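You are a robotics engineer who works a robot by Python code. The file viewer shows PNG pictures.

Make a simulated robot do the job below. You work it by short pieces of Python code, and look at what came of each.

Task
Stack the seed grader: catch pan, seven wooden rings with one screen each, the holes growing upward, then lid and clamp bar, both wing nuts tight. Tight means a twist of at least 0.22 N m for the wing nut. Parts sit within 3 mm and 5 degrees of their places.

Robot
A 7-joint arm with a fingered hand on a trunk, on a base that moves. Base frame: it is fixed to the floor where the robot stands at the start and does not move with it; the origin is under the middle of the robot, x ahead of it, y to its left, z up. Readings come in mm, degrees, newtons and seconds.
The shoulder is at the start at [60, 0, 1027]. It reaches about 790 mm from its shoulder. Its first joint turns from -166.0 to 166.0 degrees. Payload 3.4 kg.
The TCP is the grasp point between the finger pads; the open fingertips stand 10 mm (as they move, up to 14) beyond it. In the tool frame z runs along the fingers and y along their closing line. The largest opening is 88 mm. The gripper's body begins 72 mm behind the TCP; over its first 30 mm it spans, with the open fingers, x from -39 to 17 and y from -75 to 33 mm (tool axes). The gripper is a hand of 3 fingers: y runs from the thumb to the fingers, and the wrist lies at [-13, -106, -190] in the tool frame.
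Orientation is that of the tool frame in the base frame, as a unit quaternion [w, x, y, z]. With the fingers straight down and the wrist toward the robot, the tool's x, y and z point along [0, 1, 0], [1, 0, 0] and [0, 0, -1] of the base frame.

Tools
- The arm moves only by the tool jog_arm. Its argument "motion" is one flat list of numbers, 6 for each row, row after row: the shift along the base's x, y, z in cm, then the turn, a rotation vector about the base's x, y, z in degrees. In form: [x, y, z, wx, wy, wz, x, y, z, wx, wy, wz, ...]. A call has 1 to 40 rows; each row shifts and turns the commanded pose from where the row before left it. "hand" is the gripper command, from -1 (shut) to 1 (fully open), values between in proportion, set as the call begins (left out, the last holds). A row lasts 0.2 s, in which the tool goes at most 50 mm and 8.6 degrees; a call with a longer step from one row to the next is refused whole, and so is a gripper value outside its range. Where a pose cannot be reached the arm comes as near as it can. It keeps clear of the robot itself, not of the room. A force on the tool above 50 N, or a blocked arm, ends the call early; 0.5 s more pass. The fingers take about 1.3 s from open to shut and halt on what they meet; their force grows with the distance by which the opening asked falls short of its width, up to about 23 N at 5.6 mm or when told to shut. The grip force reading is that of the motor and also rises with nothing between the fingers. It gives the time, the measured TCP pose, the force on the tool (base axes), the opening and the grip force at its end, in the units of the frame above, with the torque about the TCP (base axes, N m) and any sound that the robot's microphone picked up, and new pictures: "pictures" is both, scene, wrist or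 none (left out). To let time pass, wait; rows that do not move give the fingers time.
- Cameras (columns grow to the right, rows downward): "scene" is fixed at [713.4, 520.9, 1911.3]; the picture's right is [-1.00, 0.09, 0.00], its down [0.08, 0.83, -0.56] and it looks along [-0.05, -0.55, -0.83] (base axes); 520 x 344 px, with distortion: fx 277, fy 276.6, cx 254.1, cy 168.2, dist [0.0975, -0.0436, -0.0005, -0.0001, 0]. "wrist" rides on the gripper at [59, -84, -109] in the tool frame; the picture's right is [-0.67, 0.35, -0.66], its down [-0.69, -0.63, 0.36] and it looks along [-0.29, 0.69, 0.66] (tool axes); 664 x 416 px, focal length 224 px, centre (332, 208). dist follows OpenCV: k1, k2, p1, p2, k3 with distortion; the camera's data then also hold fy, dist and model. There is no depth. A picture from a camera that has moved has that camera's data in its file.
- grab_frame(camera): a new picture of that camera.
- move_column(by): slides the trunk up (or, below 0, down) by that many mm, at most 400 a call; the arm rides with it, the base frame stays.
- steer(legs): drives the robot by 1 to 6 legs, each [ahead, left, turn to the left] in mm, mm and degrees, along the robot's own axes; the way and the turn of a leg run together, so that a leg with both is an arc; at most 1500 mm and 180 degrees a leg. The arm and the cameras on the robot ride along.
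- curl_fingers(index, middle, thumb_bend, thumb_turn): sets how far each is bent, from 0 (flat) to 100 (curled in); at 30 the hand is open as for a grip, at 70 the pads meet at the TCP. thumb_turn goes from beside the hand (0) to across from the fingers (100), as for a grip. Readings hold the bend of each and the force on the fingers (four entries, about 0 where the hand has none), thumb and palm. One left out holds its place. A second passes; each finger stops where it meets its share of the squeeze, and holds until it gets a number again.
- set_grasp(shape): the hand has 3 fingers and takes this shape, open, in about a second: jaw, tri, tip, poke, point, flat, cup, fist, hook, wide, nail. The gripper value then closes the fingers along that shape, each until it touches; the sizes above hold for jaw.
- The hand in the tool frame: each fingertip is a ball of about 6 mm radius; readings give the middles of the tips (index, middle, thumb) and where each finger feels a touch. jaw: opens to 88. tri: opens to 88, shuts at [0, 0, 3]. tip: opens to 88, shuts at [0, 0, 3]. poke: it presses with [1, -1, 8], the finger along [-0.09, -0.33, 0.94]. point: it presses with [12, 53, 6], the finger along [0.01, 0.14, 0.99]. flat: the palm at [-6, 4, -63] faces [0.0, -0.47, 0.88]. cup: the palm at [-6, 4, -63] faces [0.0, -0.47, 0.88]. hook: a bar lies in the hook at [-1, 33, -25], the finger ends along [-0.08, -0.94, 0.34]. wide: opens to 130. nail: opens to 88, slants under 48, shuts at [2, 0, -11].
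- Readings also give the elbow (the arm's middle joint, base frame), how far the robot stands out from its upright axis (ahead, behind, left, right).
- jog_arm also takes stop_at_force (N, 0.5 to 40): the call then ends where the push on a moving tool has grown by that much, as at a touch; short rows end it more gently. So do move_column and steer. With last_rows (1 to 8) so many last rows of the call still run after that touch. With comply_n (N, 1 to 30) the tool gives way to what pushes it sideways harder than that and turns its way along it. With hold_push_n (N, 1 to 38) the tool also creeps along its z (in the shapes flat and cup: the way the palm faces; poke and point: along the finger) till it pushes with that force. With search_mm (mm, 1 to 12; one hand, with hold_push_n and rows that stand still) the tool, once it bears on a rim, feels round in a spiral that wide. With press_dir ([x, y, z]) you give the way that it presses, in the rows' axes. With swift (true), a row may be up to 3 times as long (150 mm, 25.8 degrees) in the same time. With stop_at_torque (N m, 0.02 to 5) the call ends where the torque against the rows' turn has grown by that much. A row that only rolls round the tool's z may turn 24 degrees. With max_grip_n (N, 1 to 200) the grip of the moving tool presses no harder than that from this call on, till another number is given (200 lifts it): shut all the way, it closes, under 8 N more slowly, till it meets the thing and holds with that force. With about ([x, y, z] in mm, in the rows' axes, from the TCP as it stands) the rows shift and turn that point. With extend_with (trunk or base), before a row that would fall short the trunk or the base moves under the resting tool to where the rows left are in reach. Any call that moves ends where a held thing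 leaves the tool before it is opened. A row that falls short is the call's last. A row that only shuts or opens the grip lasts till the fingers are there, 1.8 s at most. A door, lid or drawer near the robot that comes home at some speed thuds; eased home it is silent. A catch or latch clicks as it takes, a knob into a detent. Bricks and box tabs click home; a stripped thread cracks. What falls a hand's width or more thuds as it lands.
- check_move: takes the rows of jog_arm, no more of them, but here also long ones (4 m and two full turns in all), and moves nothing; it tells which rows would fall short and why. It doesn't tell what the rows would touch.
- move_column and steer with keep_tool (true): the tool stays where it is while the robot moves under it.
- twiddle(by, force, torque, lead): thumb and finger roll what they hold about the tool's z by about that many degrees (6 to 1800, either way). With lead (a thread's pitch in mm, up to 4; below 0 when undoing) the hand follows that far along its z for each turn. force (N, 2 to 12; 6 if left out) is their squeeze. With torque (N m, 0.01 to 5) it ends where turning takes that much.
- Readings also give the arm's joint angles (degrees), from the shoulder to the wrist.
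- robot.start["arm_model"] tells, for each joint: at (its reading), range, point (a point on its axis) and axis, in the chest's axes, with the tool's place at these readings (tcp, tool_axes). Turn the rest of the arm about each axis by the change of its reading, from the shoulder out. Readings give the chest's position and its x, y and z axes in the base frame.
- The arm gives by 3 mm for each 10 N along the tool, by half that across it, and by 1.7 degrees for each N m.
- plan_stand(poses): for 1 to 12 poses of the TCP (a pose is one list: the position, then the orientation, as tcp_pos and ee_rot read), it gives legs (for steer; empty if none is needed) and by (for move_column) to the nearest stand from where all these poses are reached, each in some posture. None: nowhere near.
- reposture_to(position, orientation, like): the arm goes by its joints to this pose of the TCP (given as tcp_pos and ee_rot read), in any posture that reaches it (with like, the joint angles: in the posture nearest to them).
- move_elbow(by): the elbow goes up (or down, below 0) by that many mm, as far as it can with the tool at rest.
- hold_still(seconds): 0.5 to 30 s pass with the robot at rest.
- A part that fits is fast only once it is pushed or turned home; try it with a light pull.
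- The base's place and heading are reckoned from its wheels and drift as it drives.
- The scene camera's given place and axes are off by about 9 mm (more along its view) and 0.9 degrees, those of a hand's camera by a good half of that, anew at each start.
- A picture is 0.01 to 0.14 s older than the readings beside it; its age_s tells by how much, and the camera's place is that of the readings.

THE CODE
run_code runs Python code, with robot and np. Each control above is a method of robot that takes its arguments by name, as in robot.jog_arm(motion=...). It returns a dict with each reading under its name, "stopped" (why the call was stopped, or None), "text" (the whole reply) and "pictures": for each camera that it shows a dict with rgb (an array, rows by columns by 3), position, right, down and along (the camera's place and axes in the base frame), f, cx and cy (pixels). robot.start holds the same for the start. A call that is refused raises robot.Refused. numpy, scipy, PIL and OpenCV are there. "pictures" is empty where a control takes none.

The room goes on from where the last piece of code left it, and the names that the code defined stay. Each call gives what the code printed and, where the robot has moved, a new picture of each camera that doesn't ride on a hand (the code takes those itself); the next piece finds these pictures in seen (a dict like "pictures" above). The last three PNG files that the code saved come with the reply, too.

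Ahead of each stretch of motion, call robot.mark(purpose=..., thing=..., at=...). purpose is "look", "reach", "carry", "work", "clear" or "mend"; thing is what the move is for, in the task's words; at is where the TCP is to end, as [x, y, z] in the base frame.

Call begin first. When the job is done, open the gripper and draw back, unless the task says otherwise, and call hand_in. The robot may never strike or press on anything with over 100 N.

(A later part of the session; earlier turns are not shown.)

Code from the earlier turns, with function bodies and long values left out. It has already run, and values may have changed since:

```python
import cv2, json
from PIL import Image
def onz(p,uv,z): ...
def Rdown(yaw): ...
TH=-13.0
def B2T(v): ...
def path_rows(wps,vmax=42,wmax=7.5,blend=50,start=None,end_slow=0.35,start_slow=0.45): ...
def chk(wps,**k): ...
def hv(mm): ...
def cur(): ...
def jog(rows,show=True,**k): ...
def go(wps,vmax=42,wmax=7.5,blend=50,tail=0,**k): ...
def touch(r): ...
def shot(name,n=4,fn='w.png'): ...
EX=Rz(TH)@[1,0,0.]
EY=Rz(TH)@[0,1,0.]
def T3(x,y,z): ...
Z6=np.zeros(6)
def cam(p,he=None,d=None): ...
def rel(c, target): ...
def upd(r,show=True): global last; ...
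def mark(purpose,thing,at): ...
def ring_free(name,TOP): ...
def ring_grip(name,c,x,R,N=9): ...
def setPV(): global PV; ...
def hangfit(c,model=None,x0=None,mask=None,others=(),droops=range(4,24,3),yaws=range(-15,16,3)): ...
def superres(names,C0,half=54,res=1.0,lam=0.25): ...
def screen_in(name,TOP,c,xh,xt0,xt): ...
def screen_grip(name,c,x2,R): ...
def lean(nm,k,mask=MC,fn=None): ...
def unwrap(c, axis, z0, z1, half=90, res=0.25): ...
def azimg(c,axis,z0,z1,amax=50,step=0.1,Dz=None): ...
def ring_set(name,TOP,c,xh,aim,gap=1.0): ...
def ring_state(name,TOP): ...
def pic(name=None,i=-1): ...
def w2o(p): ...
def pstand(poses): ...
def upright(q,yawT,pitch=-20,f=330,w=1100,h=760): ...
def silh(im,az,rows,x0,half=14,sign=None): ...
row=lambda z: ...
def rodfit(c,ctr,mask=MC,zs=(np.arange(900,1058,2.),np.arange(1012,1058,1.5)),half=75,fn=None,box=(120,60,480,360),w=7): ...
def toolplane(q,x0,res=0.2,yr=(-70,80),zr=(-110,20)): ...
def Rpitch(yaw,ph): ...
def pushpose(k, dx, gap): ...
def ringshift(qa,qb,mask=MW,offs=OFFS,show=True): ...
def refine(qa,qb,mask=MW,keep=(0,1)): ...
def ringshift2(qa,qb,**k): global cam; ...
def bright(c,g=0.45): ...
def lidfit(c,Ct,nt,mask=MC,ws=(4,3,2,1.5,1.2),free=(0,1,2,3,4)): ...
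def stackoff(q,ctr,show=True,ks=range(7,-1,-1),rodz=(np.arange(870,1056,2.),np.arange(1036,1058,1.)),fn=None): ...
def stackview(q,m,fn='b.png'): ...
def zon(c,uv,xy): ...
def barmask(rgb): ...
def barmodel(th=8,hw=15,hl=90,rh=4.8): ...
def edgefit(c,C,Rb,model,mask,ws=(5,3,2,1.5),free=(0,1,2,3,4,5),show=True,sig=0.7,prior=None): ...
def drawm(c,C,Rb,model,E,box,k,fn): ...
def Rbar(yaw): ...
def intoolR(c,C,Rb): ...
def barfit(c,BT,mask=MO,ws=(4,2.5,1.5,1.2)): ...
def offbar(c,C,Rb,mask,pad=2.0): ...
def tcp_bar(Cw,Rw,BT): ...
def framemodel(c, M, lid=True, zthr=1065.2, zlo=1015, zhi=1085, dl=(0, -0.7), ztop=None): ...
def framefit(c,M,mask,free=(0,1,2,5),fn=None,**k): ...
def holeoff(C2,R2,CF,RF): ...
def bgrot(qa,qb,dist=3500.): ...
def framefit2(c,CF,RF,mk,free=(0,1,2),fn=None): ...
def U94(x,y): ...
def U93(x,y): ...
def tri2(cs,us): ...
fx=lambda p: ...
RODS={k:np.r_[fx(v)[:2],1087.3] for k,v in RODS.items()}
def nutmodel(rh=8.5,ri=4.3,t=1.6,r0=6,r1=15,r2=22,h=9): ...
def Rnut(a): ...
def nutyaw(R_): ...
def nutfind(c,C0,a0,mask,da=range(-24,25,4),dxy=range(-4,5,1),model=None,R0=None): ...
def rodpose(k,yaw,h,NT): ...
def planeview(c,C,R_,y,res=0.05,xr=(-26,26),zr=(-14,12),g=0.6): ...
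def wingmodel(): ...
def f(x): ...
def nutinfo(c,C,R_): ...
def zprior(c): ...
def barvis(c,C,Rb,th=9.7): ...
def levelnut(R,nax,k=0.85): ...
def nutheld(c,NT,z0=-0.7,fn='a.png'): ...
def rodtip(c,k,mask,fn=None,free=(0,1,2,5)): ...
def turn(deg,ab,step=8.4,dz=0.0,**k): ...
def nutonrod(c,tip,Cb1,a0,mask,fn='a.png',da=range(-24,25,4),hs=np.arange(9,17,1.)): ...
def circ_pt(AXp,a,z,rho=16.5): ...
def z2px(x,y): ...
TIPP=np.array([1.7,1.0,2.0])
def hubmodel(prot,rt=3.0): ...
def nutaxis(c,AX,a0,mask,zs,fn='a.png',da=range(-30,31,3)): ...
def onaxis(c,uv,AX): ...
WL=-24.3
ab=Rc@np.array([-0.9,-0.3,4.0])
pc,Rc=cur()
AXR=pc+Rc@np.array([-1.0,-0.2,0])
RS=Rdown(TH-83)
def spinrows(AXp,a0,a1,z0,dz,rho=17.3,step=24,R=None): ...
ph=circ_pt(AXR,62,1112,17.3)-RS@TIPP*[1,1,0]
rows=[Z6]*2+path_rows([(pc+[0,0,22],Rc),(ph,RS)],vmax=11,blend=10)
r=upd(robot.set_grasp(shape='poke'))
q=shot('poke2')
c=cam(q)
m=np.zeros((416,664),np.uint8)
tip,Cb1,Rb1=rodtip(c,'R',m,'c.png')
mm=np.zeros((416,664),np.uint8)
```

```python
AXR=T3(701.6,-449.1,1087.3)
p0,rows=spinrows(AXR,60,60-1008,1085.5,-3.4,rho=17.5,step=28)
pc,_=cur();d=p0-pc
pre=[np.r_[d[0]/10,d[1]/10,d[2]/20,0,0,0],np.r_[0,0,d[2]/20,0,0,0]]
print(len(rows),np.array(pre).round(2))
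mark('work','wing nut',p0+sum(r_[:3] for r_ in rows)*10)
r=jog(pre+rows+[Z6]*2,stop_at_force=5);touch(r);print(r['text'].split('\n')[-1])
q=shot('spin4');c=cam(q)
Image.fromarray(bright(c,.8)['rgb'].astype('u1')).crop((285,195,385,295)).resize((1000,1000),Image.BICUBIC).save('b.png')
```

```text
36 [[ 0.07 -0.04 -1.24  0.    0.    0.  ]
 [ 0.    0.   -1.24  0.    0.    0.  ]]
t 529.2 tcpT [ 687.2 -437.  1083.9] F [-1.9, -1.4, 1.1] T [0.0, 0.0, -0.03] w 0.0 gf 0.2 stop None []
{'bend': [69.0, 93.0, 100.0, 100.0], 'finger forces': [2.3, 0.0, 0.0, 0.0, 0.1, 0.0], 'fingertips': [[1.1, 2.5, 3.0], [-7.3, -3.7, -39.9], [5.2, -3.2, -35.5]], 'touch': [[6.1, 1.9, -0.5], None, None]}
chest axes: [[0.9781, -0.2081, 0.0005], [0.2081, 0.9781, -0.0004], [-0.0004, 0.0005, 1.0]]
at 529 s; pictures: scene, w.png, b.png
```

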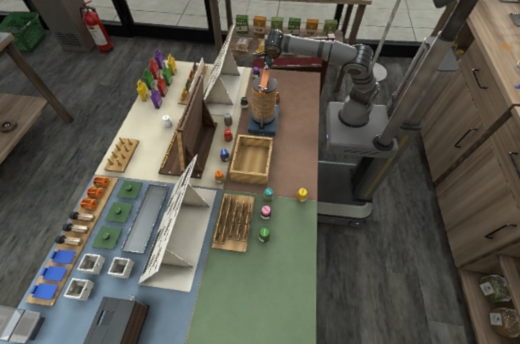

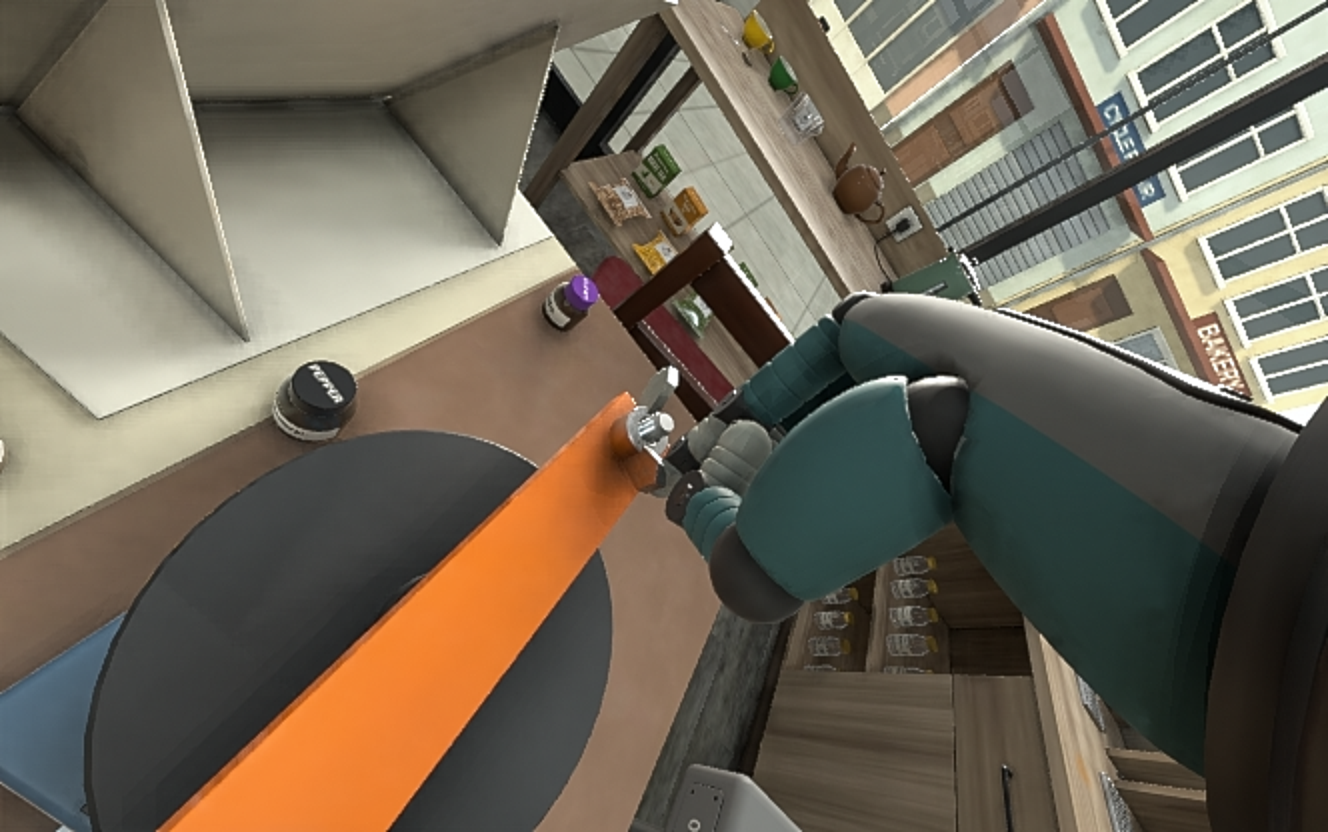

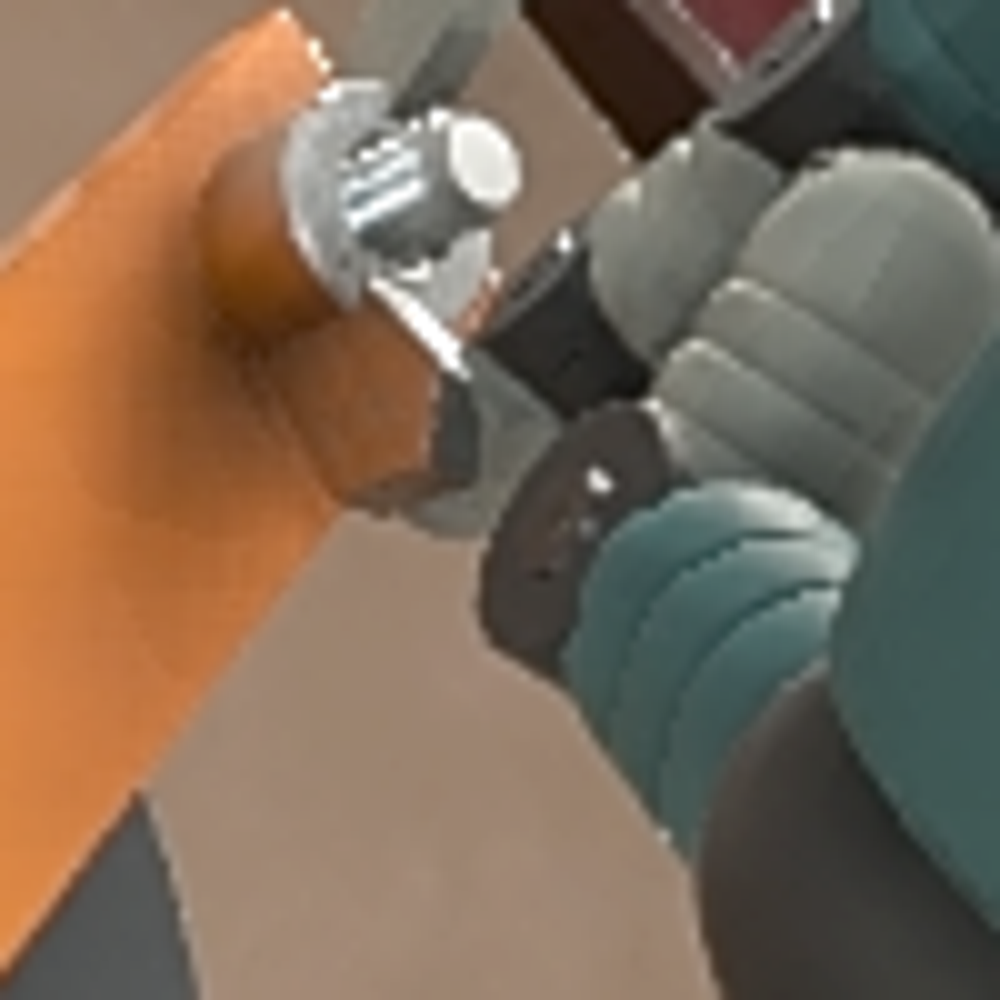

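```python
T_=onz(c,np.array([285+48.4-.5,195+16.0-.5]),1087.3);print(B2T(T_))
mm=np.zeros((416,664),np.uint8);cv2.fillPoly(mm,[np.array([[305,180],[342,180],[342,200],[336,225],[334,248],[305,248]])],1)
C2,R2=nutaxis(c,T_,110,mm,np.arange(1075,1082.),fn='a.png')
m=np.zeros((416,664),np.uint8)
cv2.fillPoly(m,[np.array([[70,412],[312,190],[318,200],[303,215],[305,235],[320,250],[200,412]])],1)
tip,Cb1,Rb1=rodtip(c,'R',m,None);print('tip',B2T(tip))
C2,R2=nutaxis(c,tip,110,mm,np.arange(1075,1082.),fn=None)
```

```text
[ 702.34 -449.89 1087.3 ]
hub top on axis [ 702.43 -449.92 1078.32] wings 117.3
C [ 703.15 -374.76 1067.41] tool [ 23.07 -58.7   16.48] rot in tool [ -0.4    0.2  -81.93] med 0.10 n 129 inl 0.95
tip [ 702.84 -449.4  1086.11]
hub top on axis [ 702.56 -449.32 1078.91] wings 117.2
at 529 s; pictures: a.png
```

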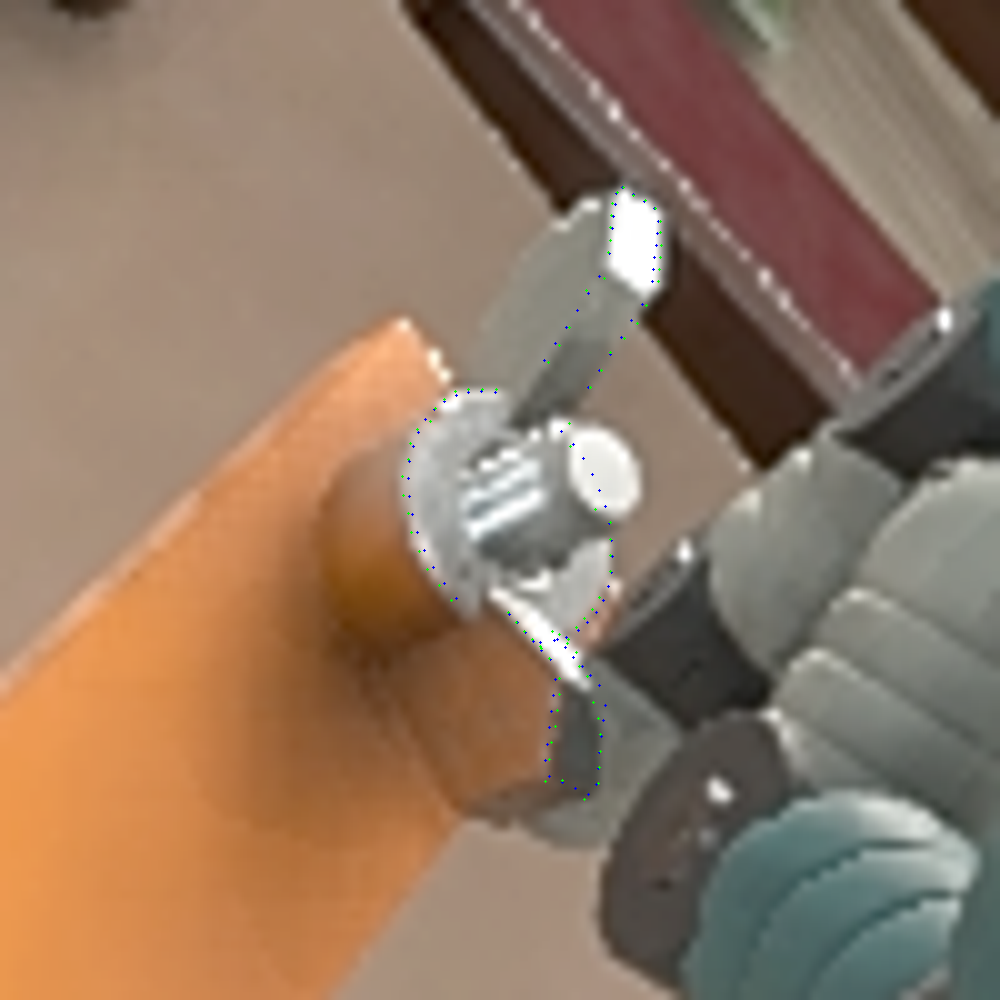

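```python
AXR=T3(702.0,-449.3,1087.3)
p0,rows=spinrows(AXR,132,132-288,1081.9,-0.9,rho=17.0,step=24)
pc,_=cur();print(B2T(p0),B2T(pc))
rows[0]=rows[0]+np.r_[(p0-pc)/10,0,0,0]
mark('work','wing nut',pc+sum(r_[:3] for r_ in rows)*10)
r=jog(rows+[Z6]*2,stop_at_force=6);touch(r);print(r['text'].split('\n')[-1])
q=shot('spin5');c=cam(q)
Image.fromarray(bright(c,.8)['rgb'].astype('u1')).crop((285,185,385,285)).resize((1000,1000),Image.BICUBIC).save('b.png')
```

```text
[ 688.82 -435.88 1083.9 ] [ 687.76 -435.9  1084.03]
t 533.6 tcpT [ 685.7 -455.1 1082.6] F [1.3, -3.9, 1.2] T [0.0, -0.03, 0.0] w 0.0 gf 0.1 stop None []
{'bend': [66.0, 93.0, 100.0, 100.0], 'finger forces': [3.2, 0.0, 0.0, 0.0, 0.1, 0.0], 'fingertips': [[0.4, 7.3, 3.5], [-7.3, -3.7, -39.9], [5.2, -3.2, -35.5]], 'touch': [[-0.1, 2.8, 4.9], None, None]}
chest axes: [[0.9781, -0.2081, 0.0], [0.2081, 0.9781, -0.0003], [0.0001, 0.0003, 1.0]]
at 534 s; pictures: scene, w.png, b.png
```

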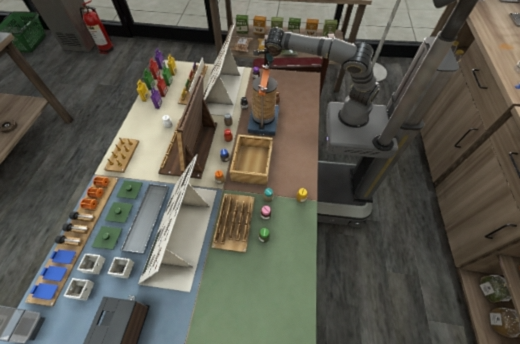

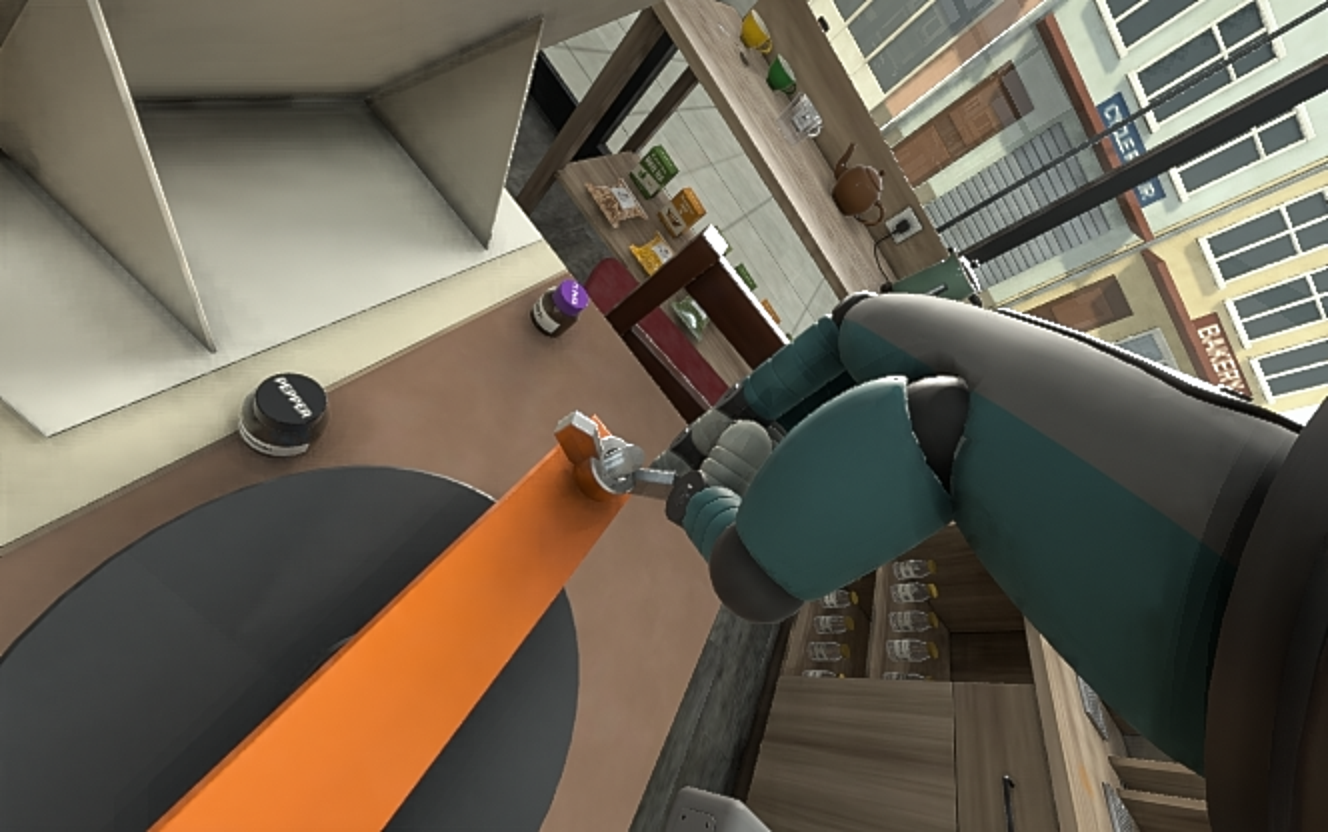

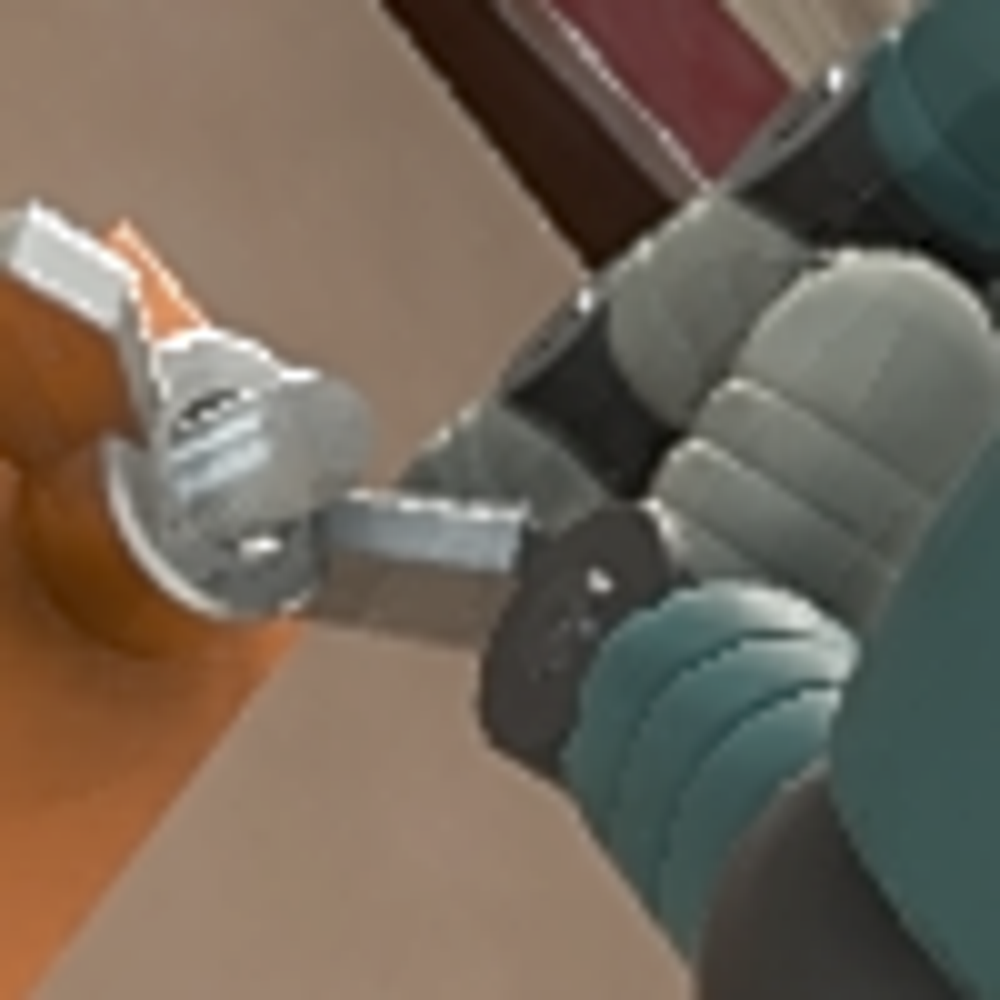

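```python
T_=onz(c,np.array([285+32.8-.5,185+42.5-.5]),1087.3);print(B2T(T_))
mm=np.zeros((416,664),np.uint8);cv2.fillPoly(mm,[np.array([[270,200],[312,200],[325,232],[336,232],[334,255],[270,255]])],1)
C2,R2=nutaxis(c,T_,20,mm,np.arange(1074,1081.),fn='a.png')
m=np.zeros((416,664),np.uint8)
cv2.fillPoly(m,[np.array([[60,412],[276,215],[283,236],[296,252],[318,250],[200,412]])],1)
tip,Cb1,Rb1=rodtip(c,'R',m,None);print('tip',B2T(tip))
C2,R2=nutaxis(c,tip,20,mm,np.arange(1074,1081.),fn=None)
print('finger',B2T(c['tcp']+c['R']@[0.4,7.3,3.5])-B2T(T_),'touch',B2T(c['tcp']+c['R']@[-.1,2.8,4.9])-B2T(T_))
```

```text
[ 701.75 -449.24 1087.3 ]
hub top on axis [ 701.43 -449.12 1078.82] wings 23.2
C [ 702.43 -373.84 1066.82] tool [ 27.25 -79.12  15.83] rot in tool [ -0.39   0.2  -82.25] med 0.09 n 104 inl 1.00
tip [ 702.54 -448.48 1085.52]
hub top on axis [ 702.19 -448.36 1079.23] wings 22.3
finger [-15.02 -13.71  -8.02] touch [-16.09  -9.31  -9.42]
at 534 s; pictures: a.png
```

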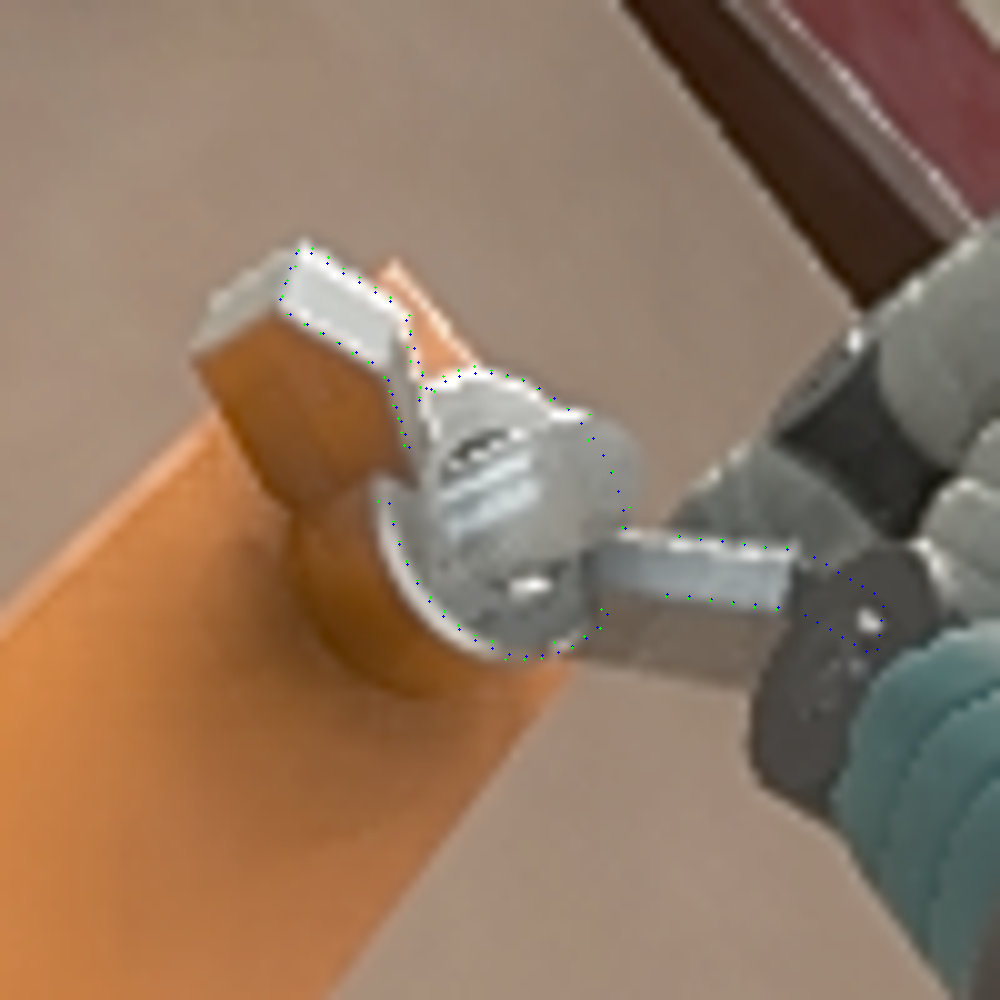

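```python
p0,rows=spinrows(AXR,-156,-156-54,1081.0,-0.2,rho=17.0,step=18)
pc,_=cur();print(B2T(p0),B2T(pc))
mark('work','wing nut',pc+sum(r_[:3] for r_ in rows)*10)
r=jog(rows+[Z6]*3,stop_at_force=6);touch(r);print(r['text'].split('\n')[-2:])
q=shot('spin6');c=cam(q)
Image.fromarray(bright(c,.8)['rgb'].astype('u1')).crop((275,175,375,275)).resize((1000,1000),Image.BICUBIC).save('b.png')
```

```text
[ 684.66 -455.43 1083.  ] [ 685.04 -455.3  1082.86]
t 535.7 tcpT [ 685.2 -442.4 1082.1] F [-2.8, -3.4, 0.0] T [-0.01, 0.03, 0.04] w 0.0 gf 0.0 stop None []
{'bend': [71.0, 93.0, 100.0, 100.0], 'finger forces': [4.0, 0.1, 0.0, 0.1, 0.1, 0.0], 'fingertips': [[0.9, 2.3, 2.9], [-7.3, -3.7, -39.9], [5.2, -3.2, -35.5]], 'touch': [[4.3, -0.6, 2.7], None, None]}
['chest position: [8.6, -481.5, 1027.8]', 'chest axes: [[0.9781, -0.2081, 0.0004], [0.2081, 0.9781, -0.0001], [-0.0003, 0.0002, 1.0]]']
at 536 s; pictures: scene, w.png, b.png
```

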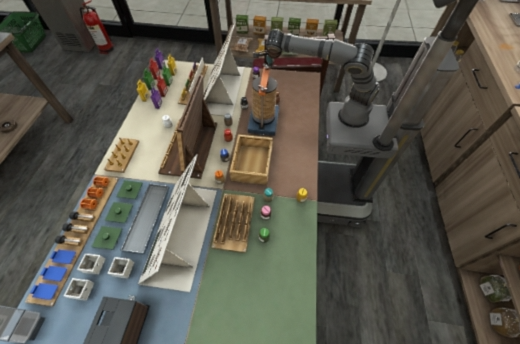

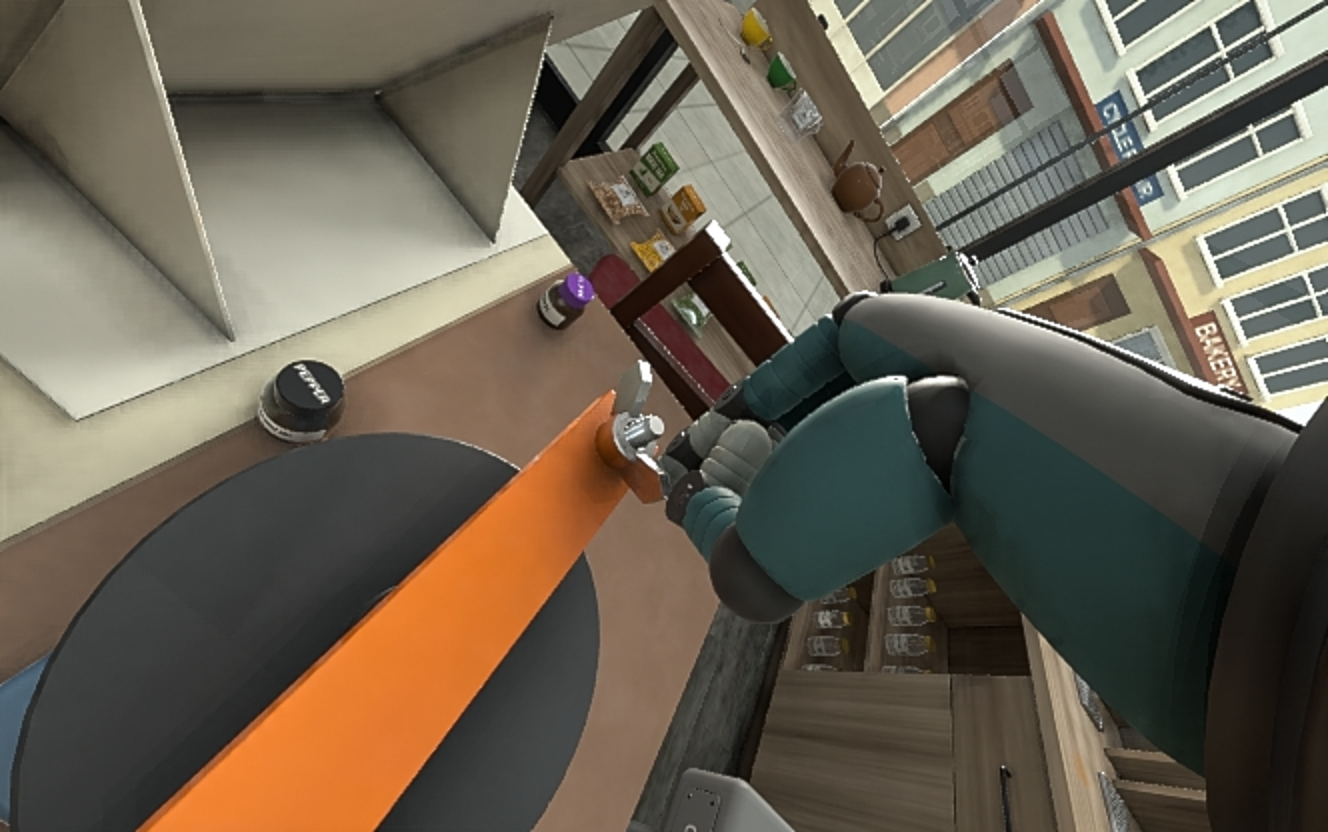

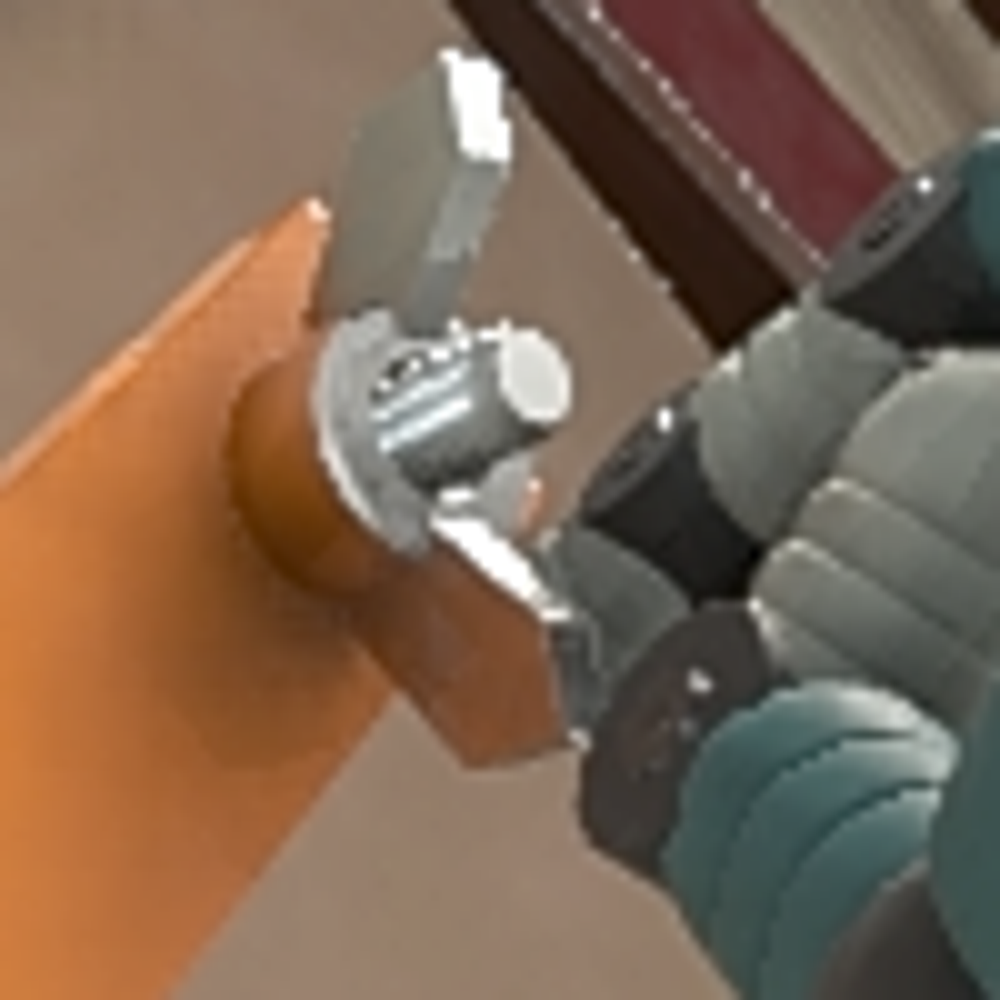

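```python
T_=onz(c,np.array([275+53.4-.5,175+37.7-.5]),1087.3);print(B2T(T_))
mm=np.zeros((416,664),np.uint8);cv2.fillPoly(mm,[np.array([[295,175],[335,175],[335,200],[330,225],[333,255],[295,255]])],1)
C2,R2=nutaxis(c,T_,135,mm,np.arange(1074,1081.),fn='a.png');WR=nutyaw(R2)-180
pc,Rc=cur();AXL=T3(702.6,-301.1,1087.3)
RL=Rdown(TH+WL+90+6)
hl=np.r_[AXL[:2],1112]+RL@[0.9,0.3,0]
wps=[(pc+[0,0,18]-2.5*EY-1.5*EX,Rc),(T3(692,-415,1122),Rdown(TH-55)),(T3(701,-325,1124),Rdown(TH+45)),(hl,RL)]
t=chk(wps,blend=25)
if 'every row' in t:
    mark('reach','wing nut',hl)
    r=go(wps,blend=25,tail=1)
    r=upd(robot.set_grasp(shape='jaw'));touch(r)
    q=shot('tl_hover');c=cam(q)
    Image.fromarray(bright(c,.8)['rgb'].astype('u1')).crop((255,205,355,305)).resize((1000,1000),Image.BICUBIC).save('b.png')
```

```text
[ 702.45 -448.45 1087.3 ]
hub top on axis [ 702.58 -448.49 1077.08] wings 137.3
23 rows: every row is in reach
fingertips at the last pose, as now bent (base frame): [[524.0, -498.0, 1109.0], [530.0, -507.0, 1152.0], [518.0, -500.0, 1147.0]]
t 541.0 tcpT [ 702.7 -299.1 1112.5] F [-0.2, -0.7, -0.3] T [-0.01, 0.0, -0.02] w 0.0 gf 0.1 stop None []
  err [1.15 1.17 0.5 ] [-0.05  0.25  0.14] joints [-130.2, -49.4, -86.0, 70.4, -27.0, 78.3, -42.6] chest z 1027.7
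t 541.9 tcpT [ 702.5 -298.8 1112.2] F [0.4, 0.1, 0.2] T [-0.01, 0.0, 0.0] w 80.9 gf 0.1 stop None []
{'bend': [32.0, 35.0, 33.0, 97.0], 'finger forces': [0.0, 0.0, 0.0, 0.0, 0.0, 0.0], 'fingertips': [[5.1, 46.7, 2.7], [-10.4, 43.5, 4.2], [0.0, -48.1, 1.7]]}
at 542 s; pictures: scene, a.png, w.png, b.png
```

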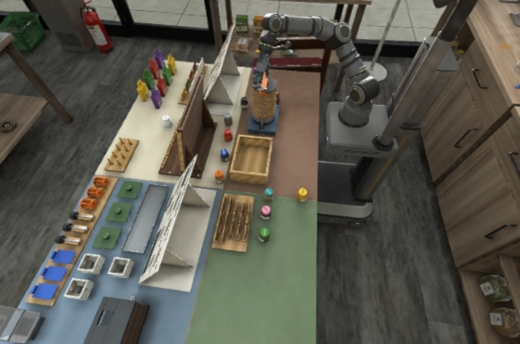

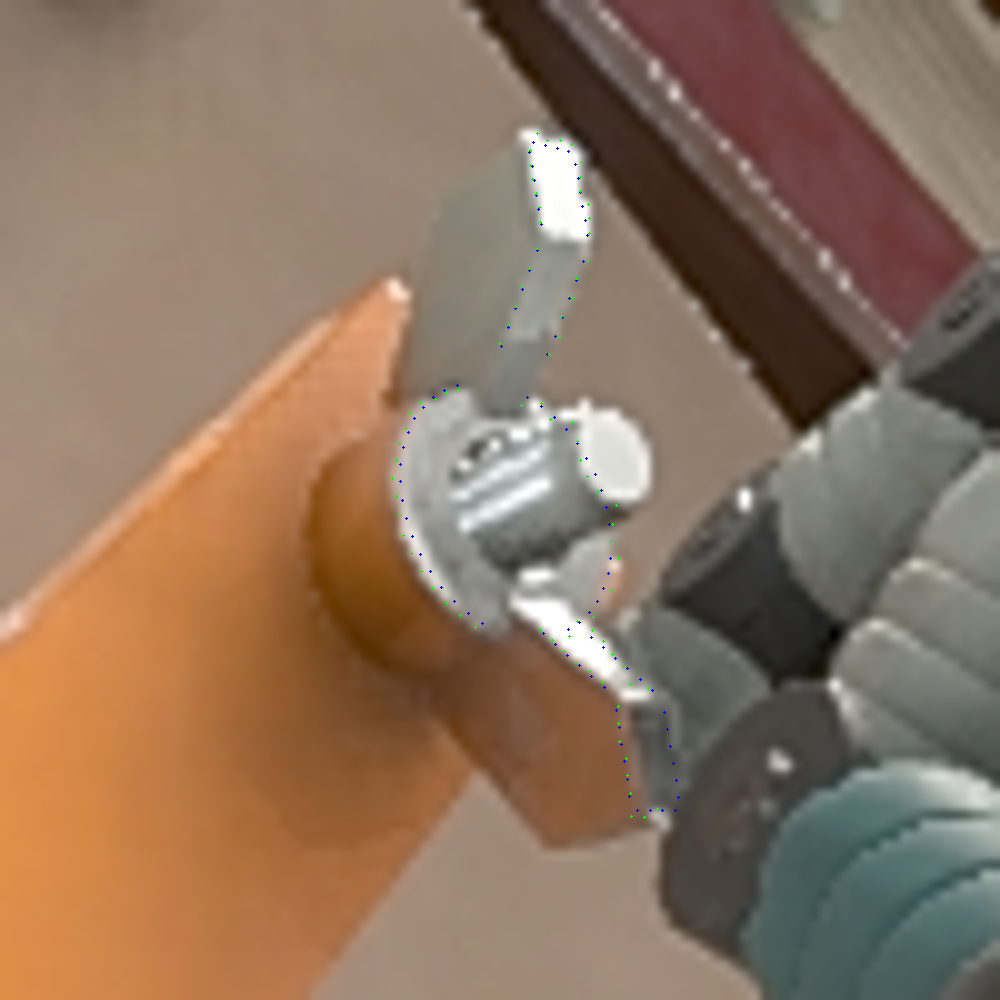

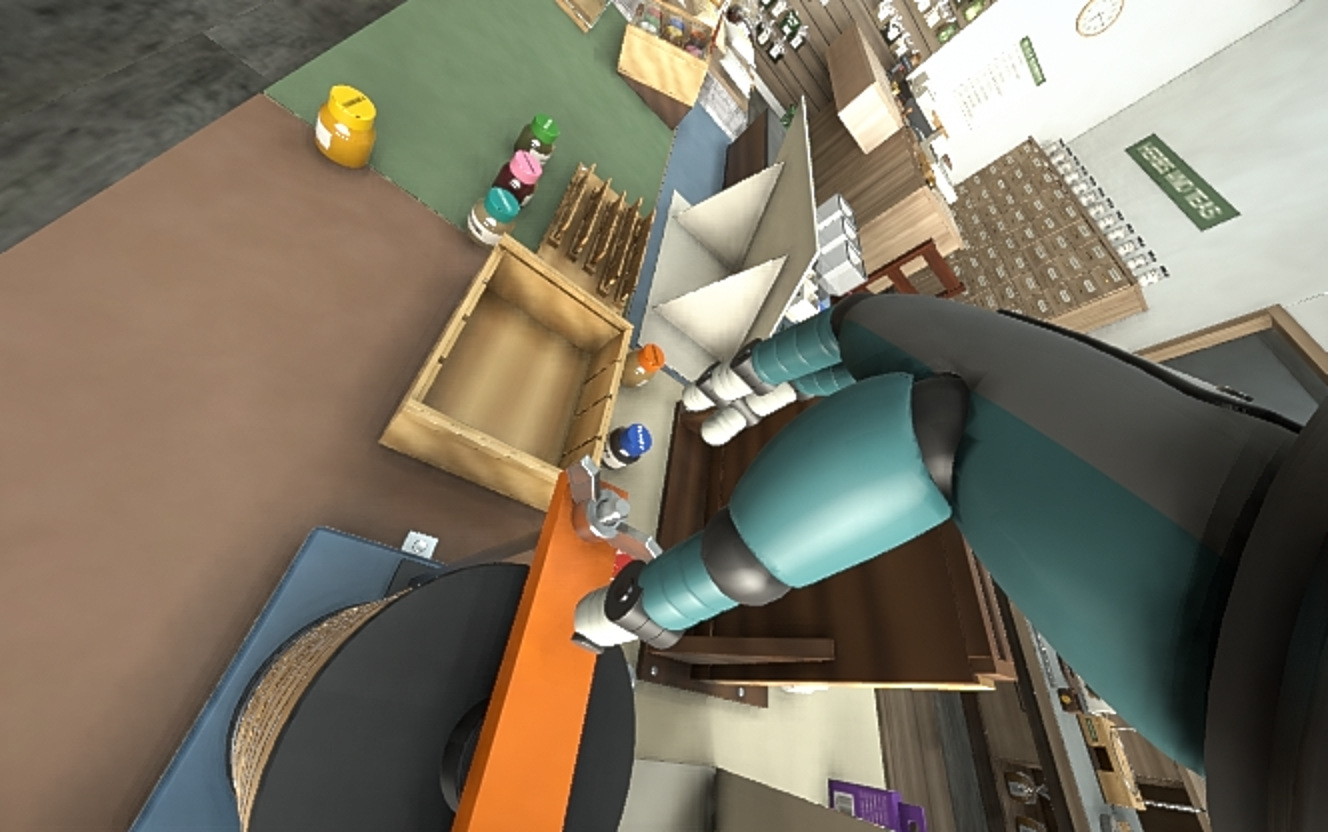

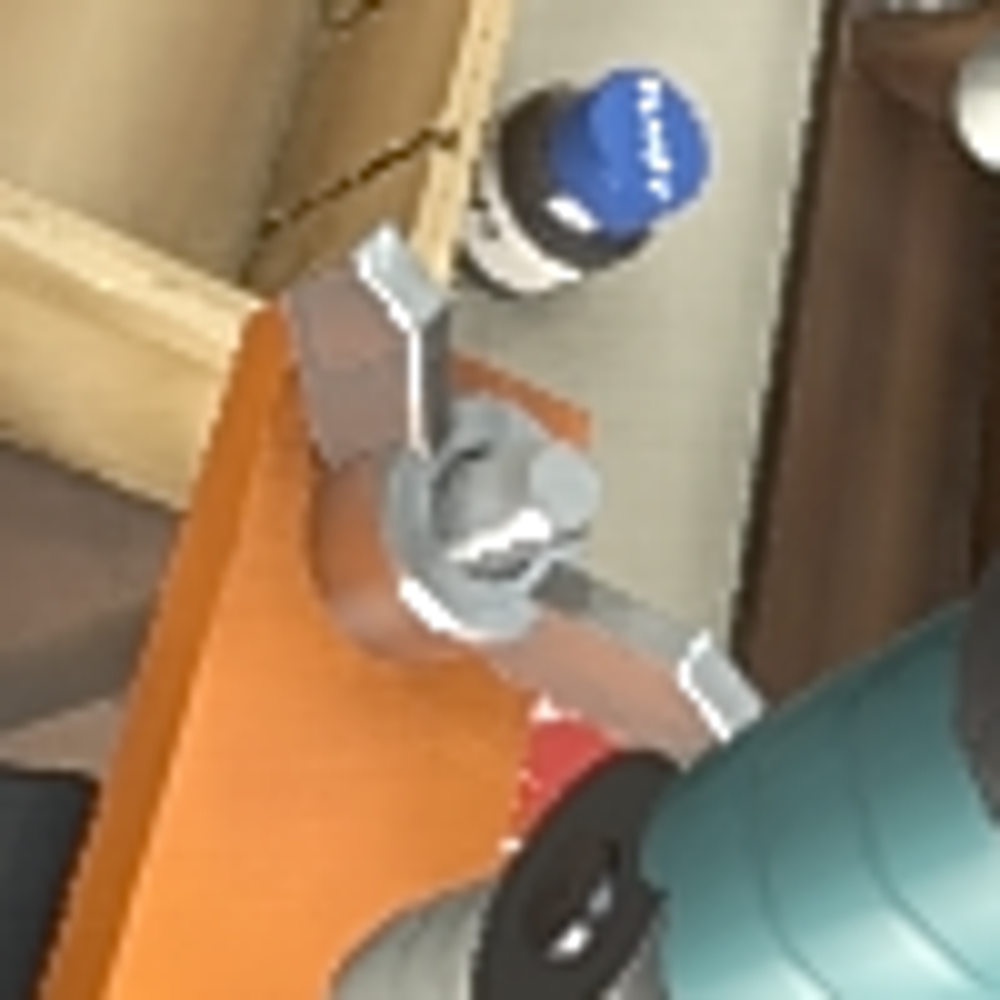

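```python
m=np.zeros((416,664),np.uint8)
cv2.fillPoly(m,[np.array([[218,412],[276,232],[284,234],[286,270],[310,276],[310,290],[283,305],[285,325],[302,330],[286,412]]),np.array([[300,238],[316,244],[316,250],[300,244]])],1)
tip,Cb1,Rb1=rodtip(c,'L',m,'c.png');print('tip',B2T(tip))
T_=onz(c,np.array([255+56.4-.5,205+48.6-.5]),1087.3);print(B2T(T_))
mm=np.zeros((416,664),np.uint8);cv2.fillPoly(mm,[np.array([[280,222],[302,225],[335,265],[326,282],[280,275]])],1)
for AX in (tip,T_,AXL): C2,R2=nutaxis(c,AX,-24,mm,np.arange(1074,1081.),fn='a.png',da=range(-12,13,3));print(c['R'].T@(C2-c['tcp']))
mdl=hubmodel(0);C,R_,E=edgefit(bright(c,.7),C2,R2,mdl,mm,ws=(1.2,1.0),sig=.5,free=(0,1,2,5))
```

```text
C [ 702.34 -373.88 1067.55] tool [-23.74 -70.28  44.75] rot in tool [-0.14 -0.14 72.33] med 0.09 n 106 inl 0.99
tip [ 702.3  -300.52 1086.25]
[ 702.67 -300.57 1087.3 ]
hub top on axis [ 702.51 -300.8  1077.98] wings -28.9
[-1.   -0.85 34.19]
hub top on axis [ 702.73 -300.65 1077.71] wings -28.8
[-1.17 -0.64 34.46]
hub top on axis [ 702.46 -300.91 1078.63] wings -29.2
[-0.98 -0.97 33.54]
C [ 702.65 -300.85 1078.35] tool [-1.15 -0.85 33.82] rot in tool  med 0.33 n 89 inl 0.80
at 542 s; pictures: c.png, a.png
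```

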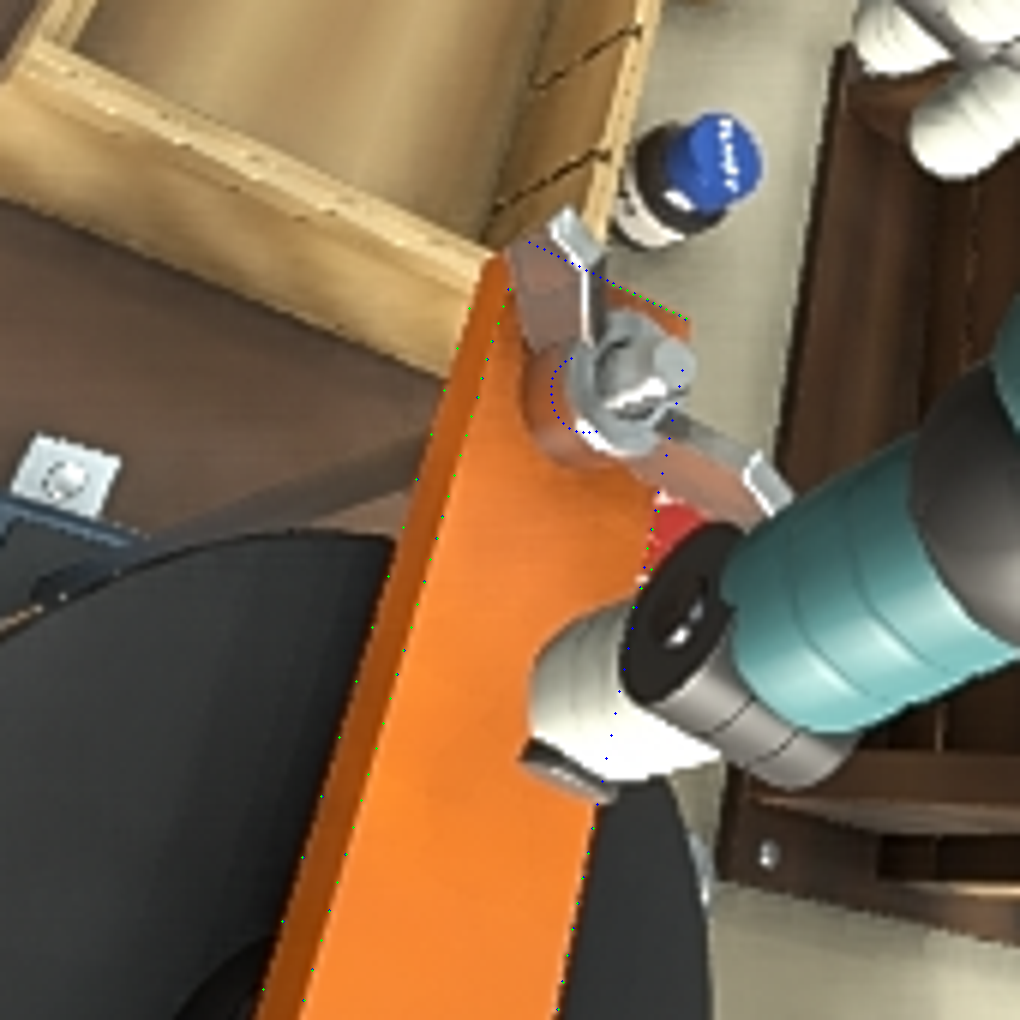

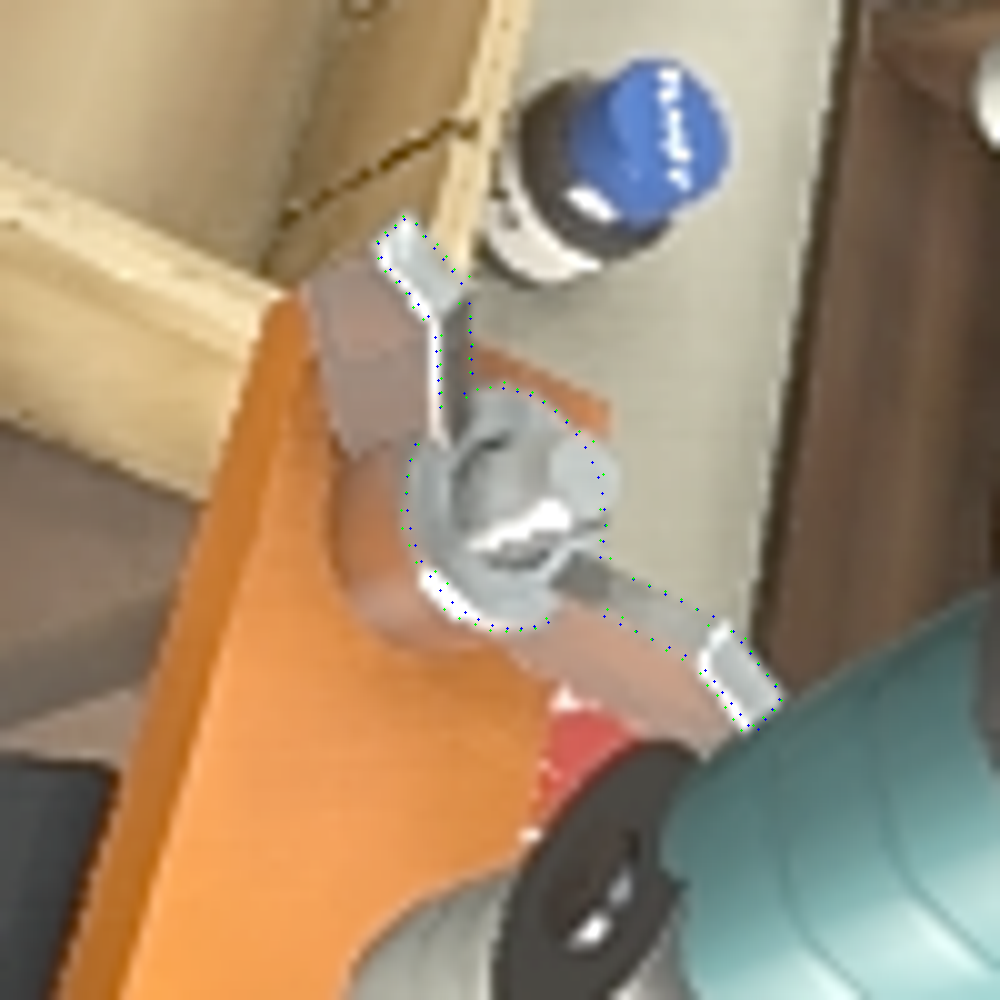

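```python
pc,Rc=cur();hub=pc+Rc@np.array([-1.05,-0.8,34.1])
RL=Rdown(TH+58)
tgt=hub+[0,0,1.0]+RL@[1.3,0.5,0]
mark('reach','wing nut',tgt)
r=go([(tgt,RL)],vmax=9,tail=1,hand=hv(34),stop_at_force=4);touch(r)
q=shot('tl_down');c=cam(q)
mm=np.zeros((416,664),np.uint8);cv2.fillPoly(mm,[np.array([[305,205],[330,205],[335,225],[352,238],[365,250],[360,258],[305,258]])],1)
C2,R2=nutaxis(c,rel(c,hub)*0+c['tcp']+c['R']@[-1.3,-0.5,1.0],-29,mm,np.arange(1075,1081.),fn='a.png',da=range(-9,10,3));print(c['R'].T@(C2-c['tcp']))
```

```text
t 543.9 tcpT [ 703.9 -299.9 1079.6] F [-0.5, 0.2, 0.0] T [-0.02, 0.05, -0.02] w 32.9 gf 0.1 stop None []
  err [ 1.89 -0.27  0.53] [-0.17  0.19  0.28] joints [-121.5, -45.4, -86.6, 84.5, -27.7, 64.0, -30.7] chest z 1027.7
{'bend': [55.0, 55.0, 56.0, 100.0], 'finger forces': [0.1, 0.0, 0.1, 0.0, 0.0, 0.1], 'fingertips': [[5.0, 22.0, 3.2], [-8.5, 23.4, 2.5], [0.2, -23.8, 2.7]]}
hub top on axis [ 703.46 -300.53 1076.74] wings -29.5
[-0.99 -0.28  2.42]
at 544 s; pictures: scene, w.png, a.png
```

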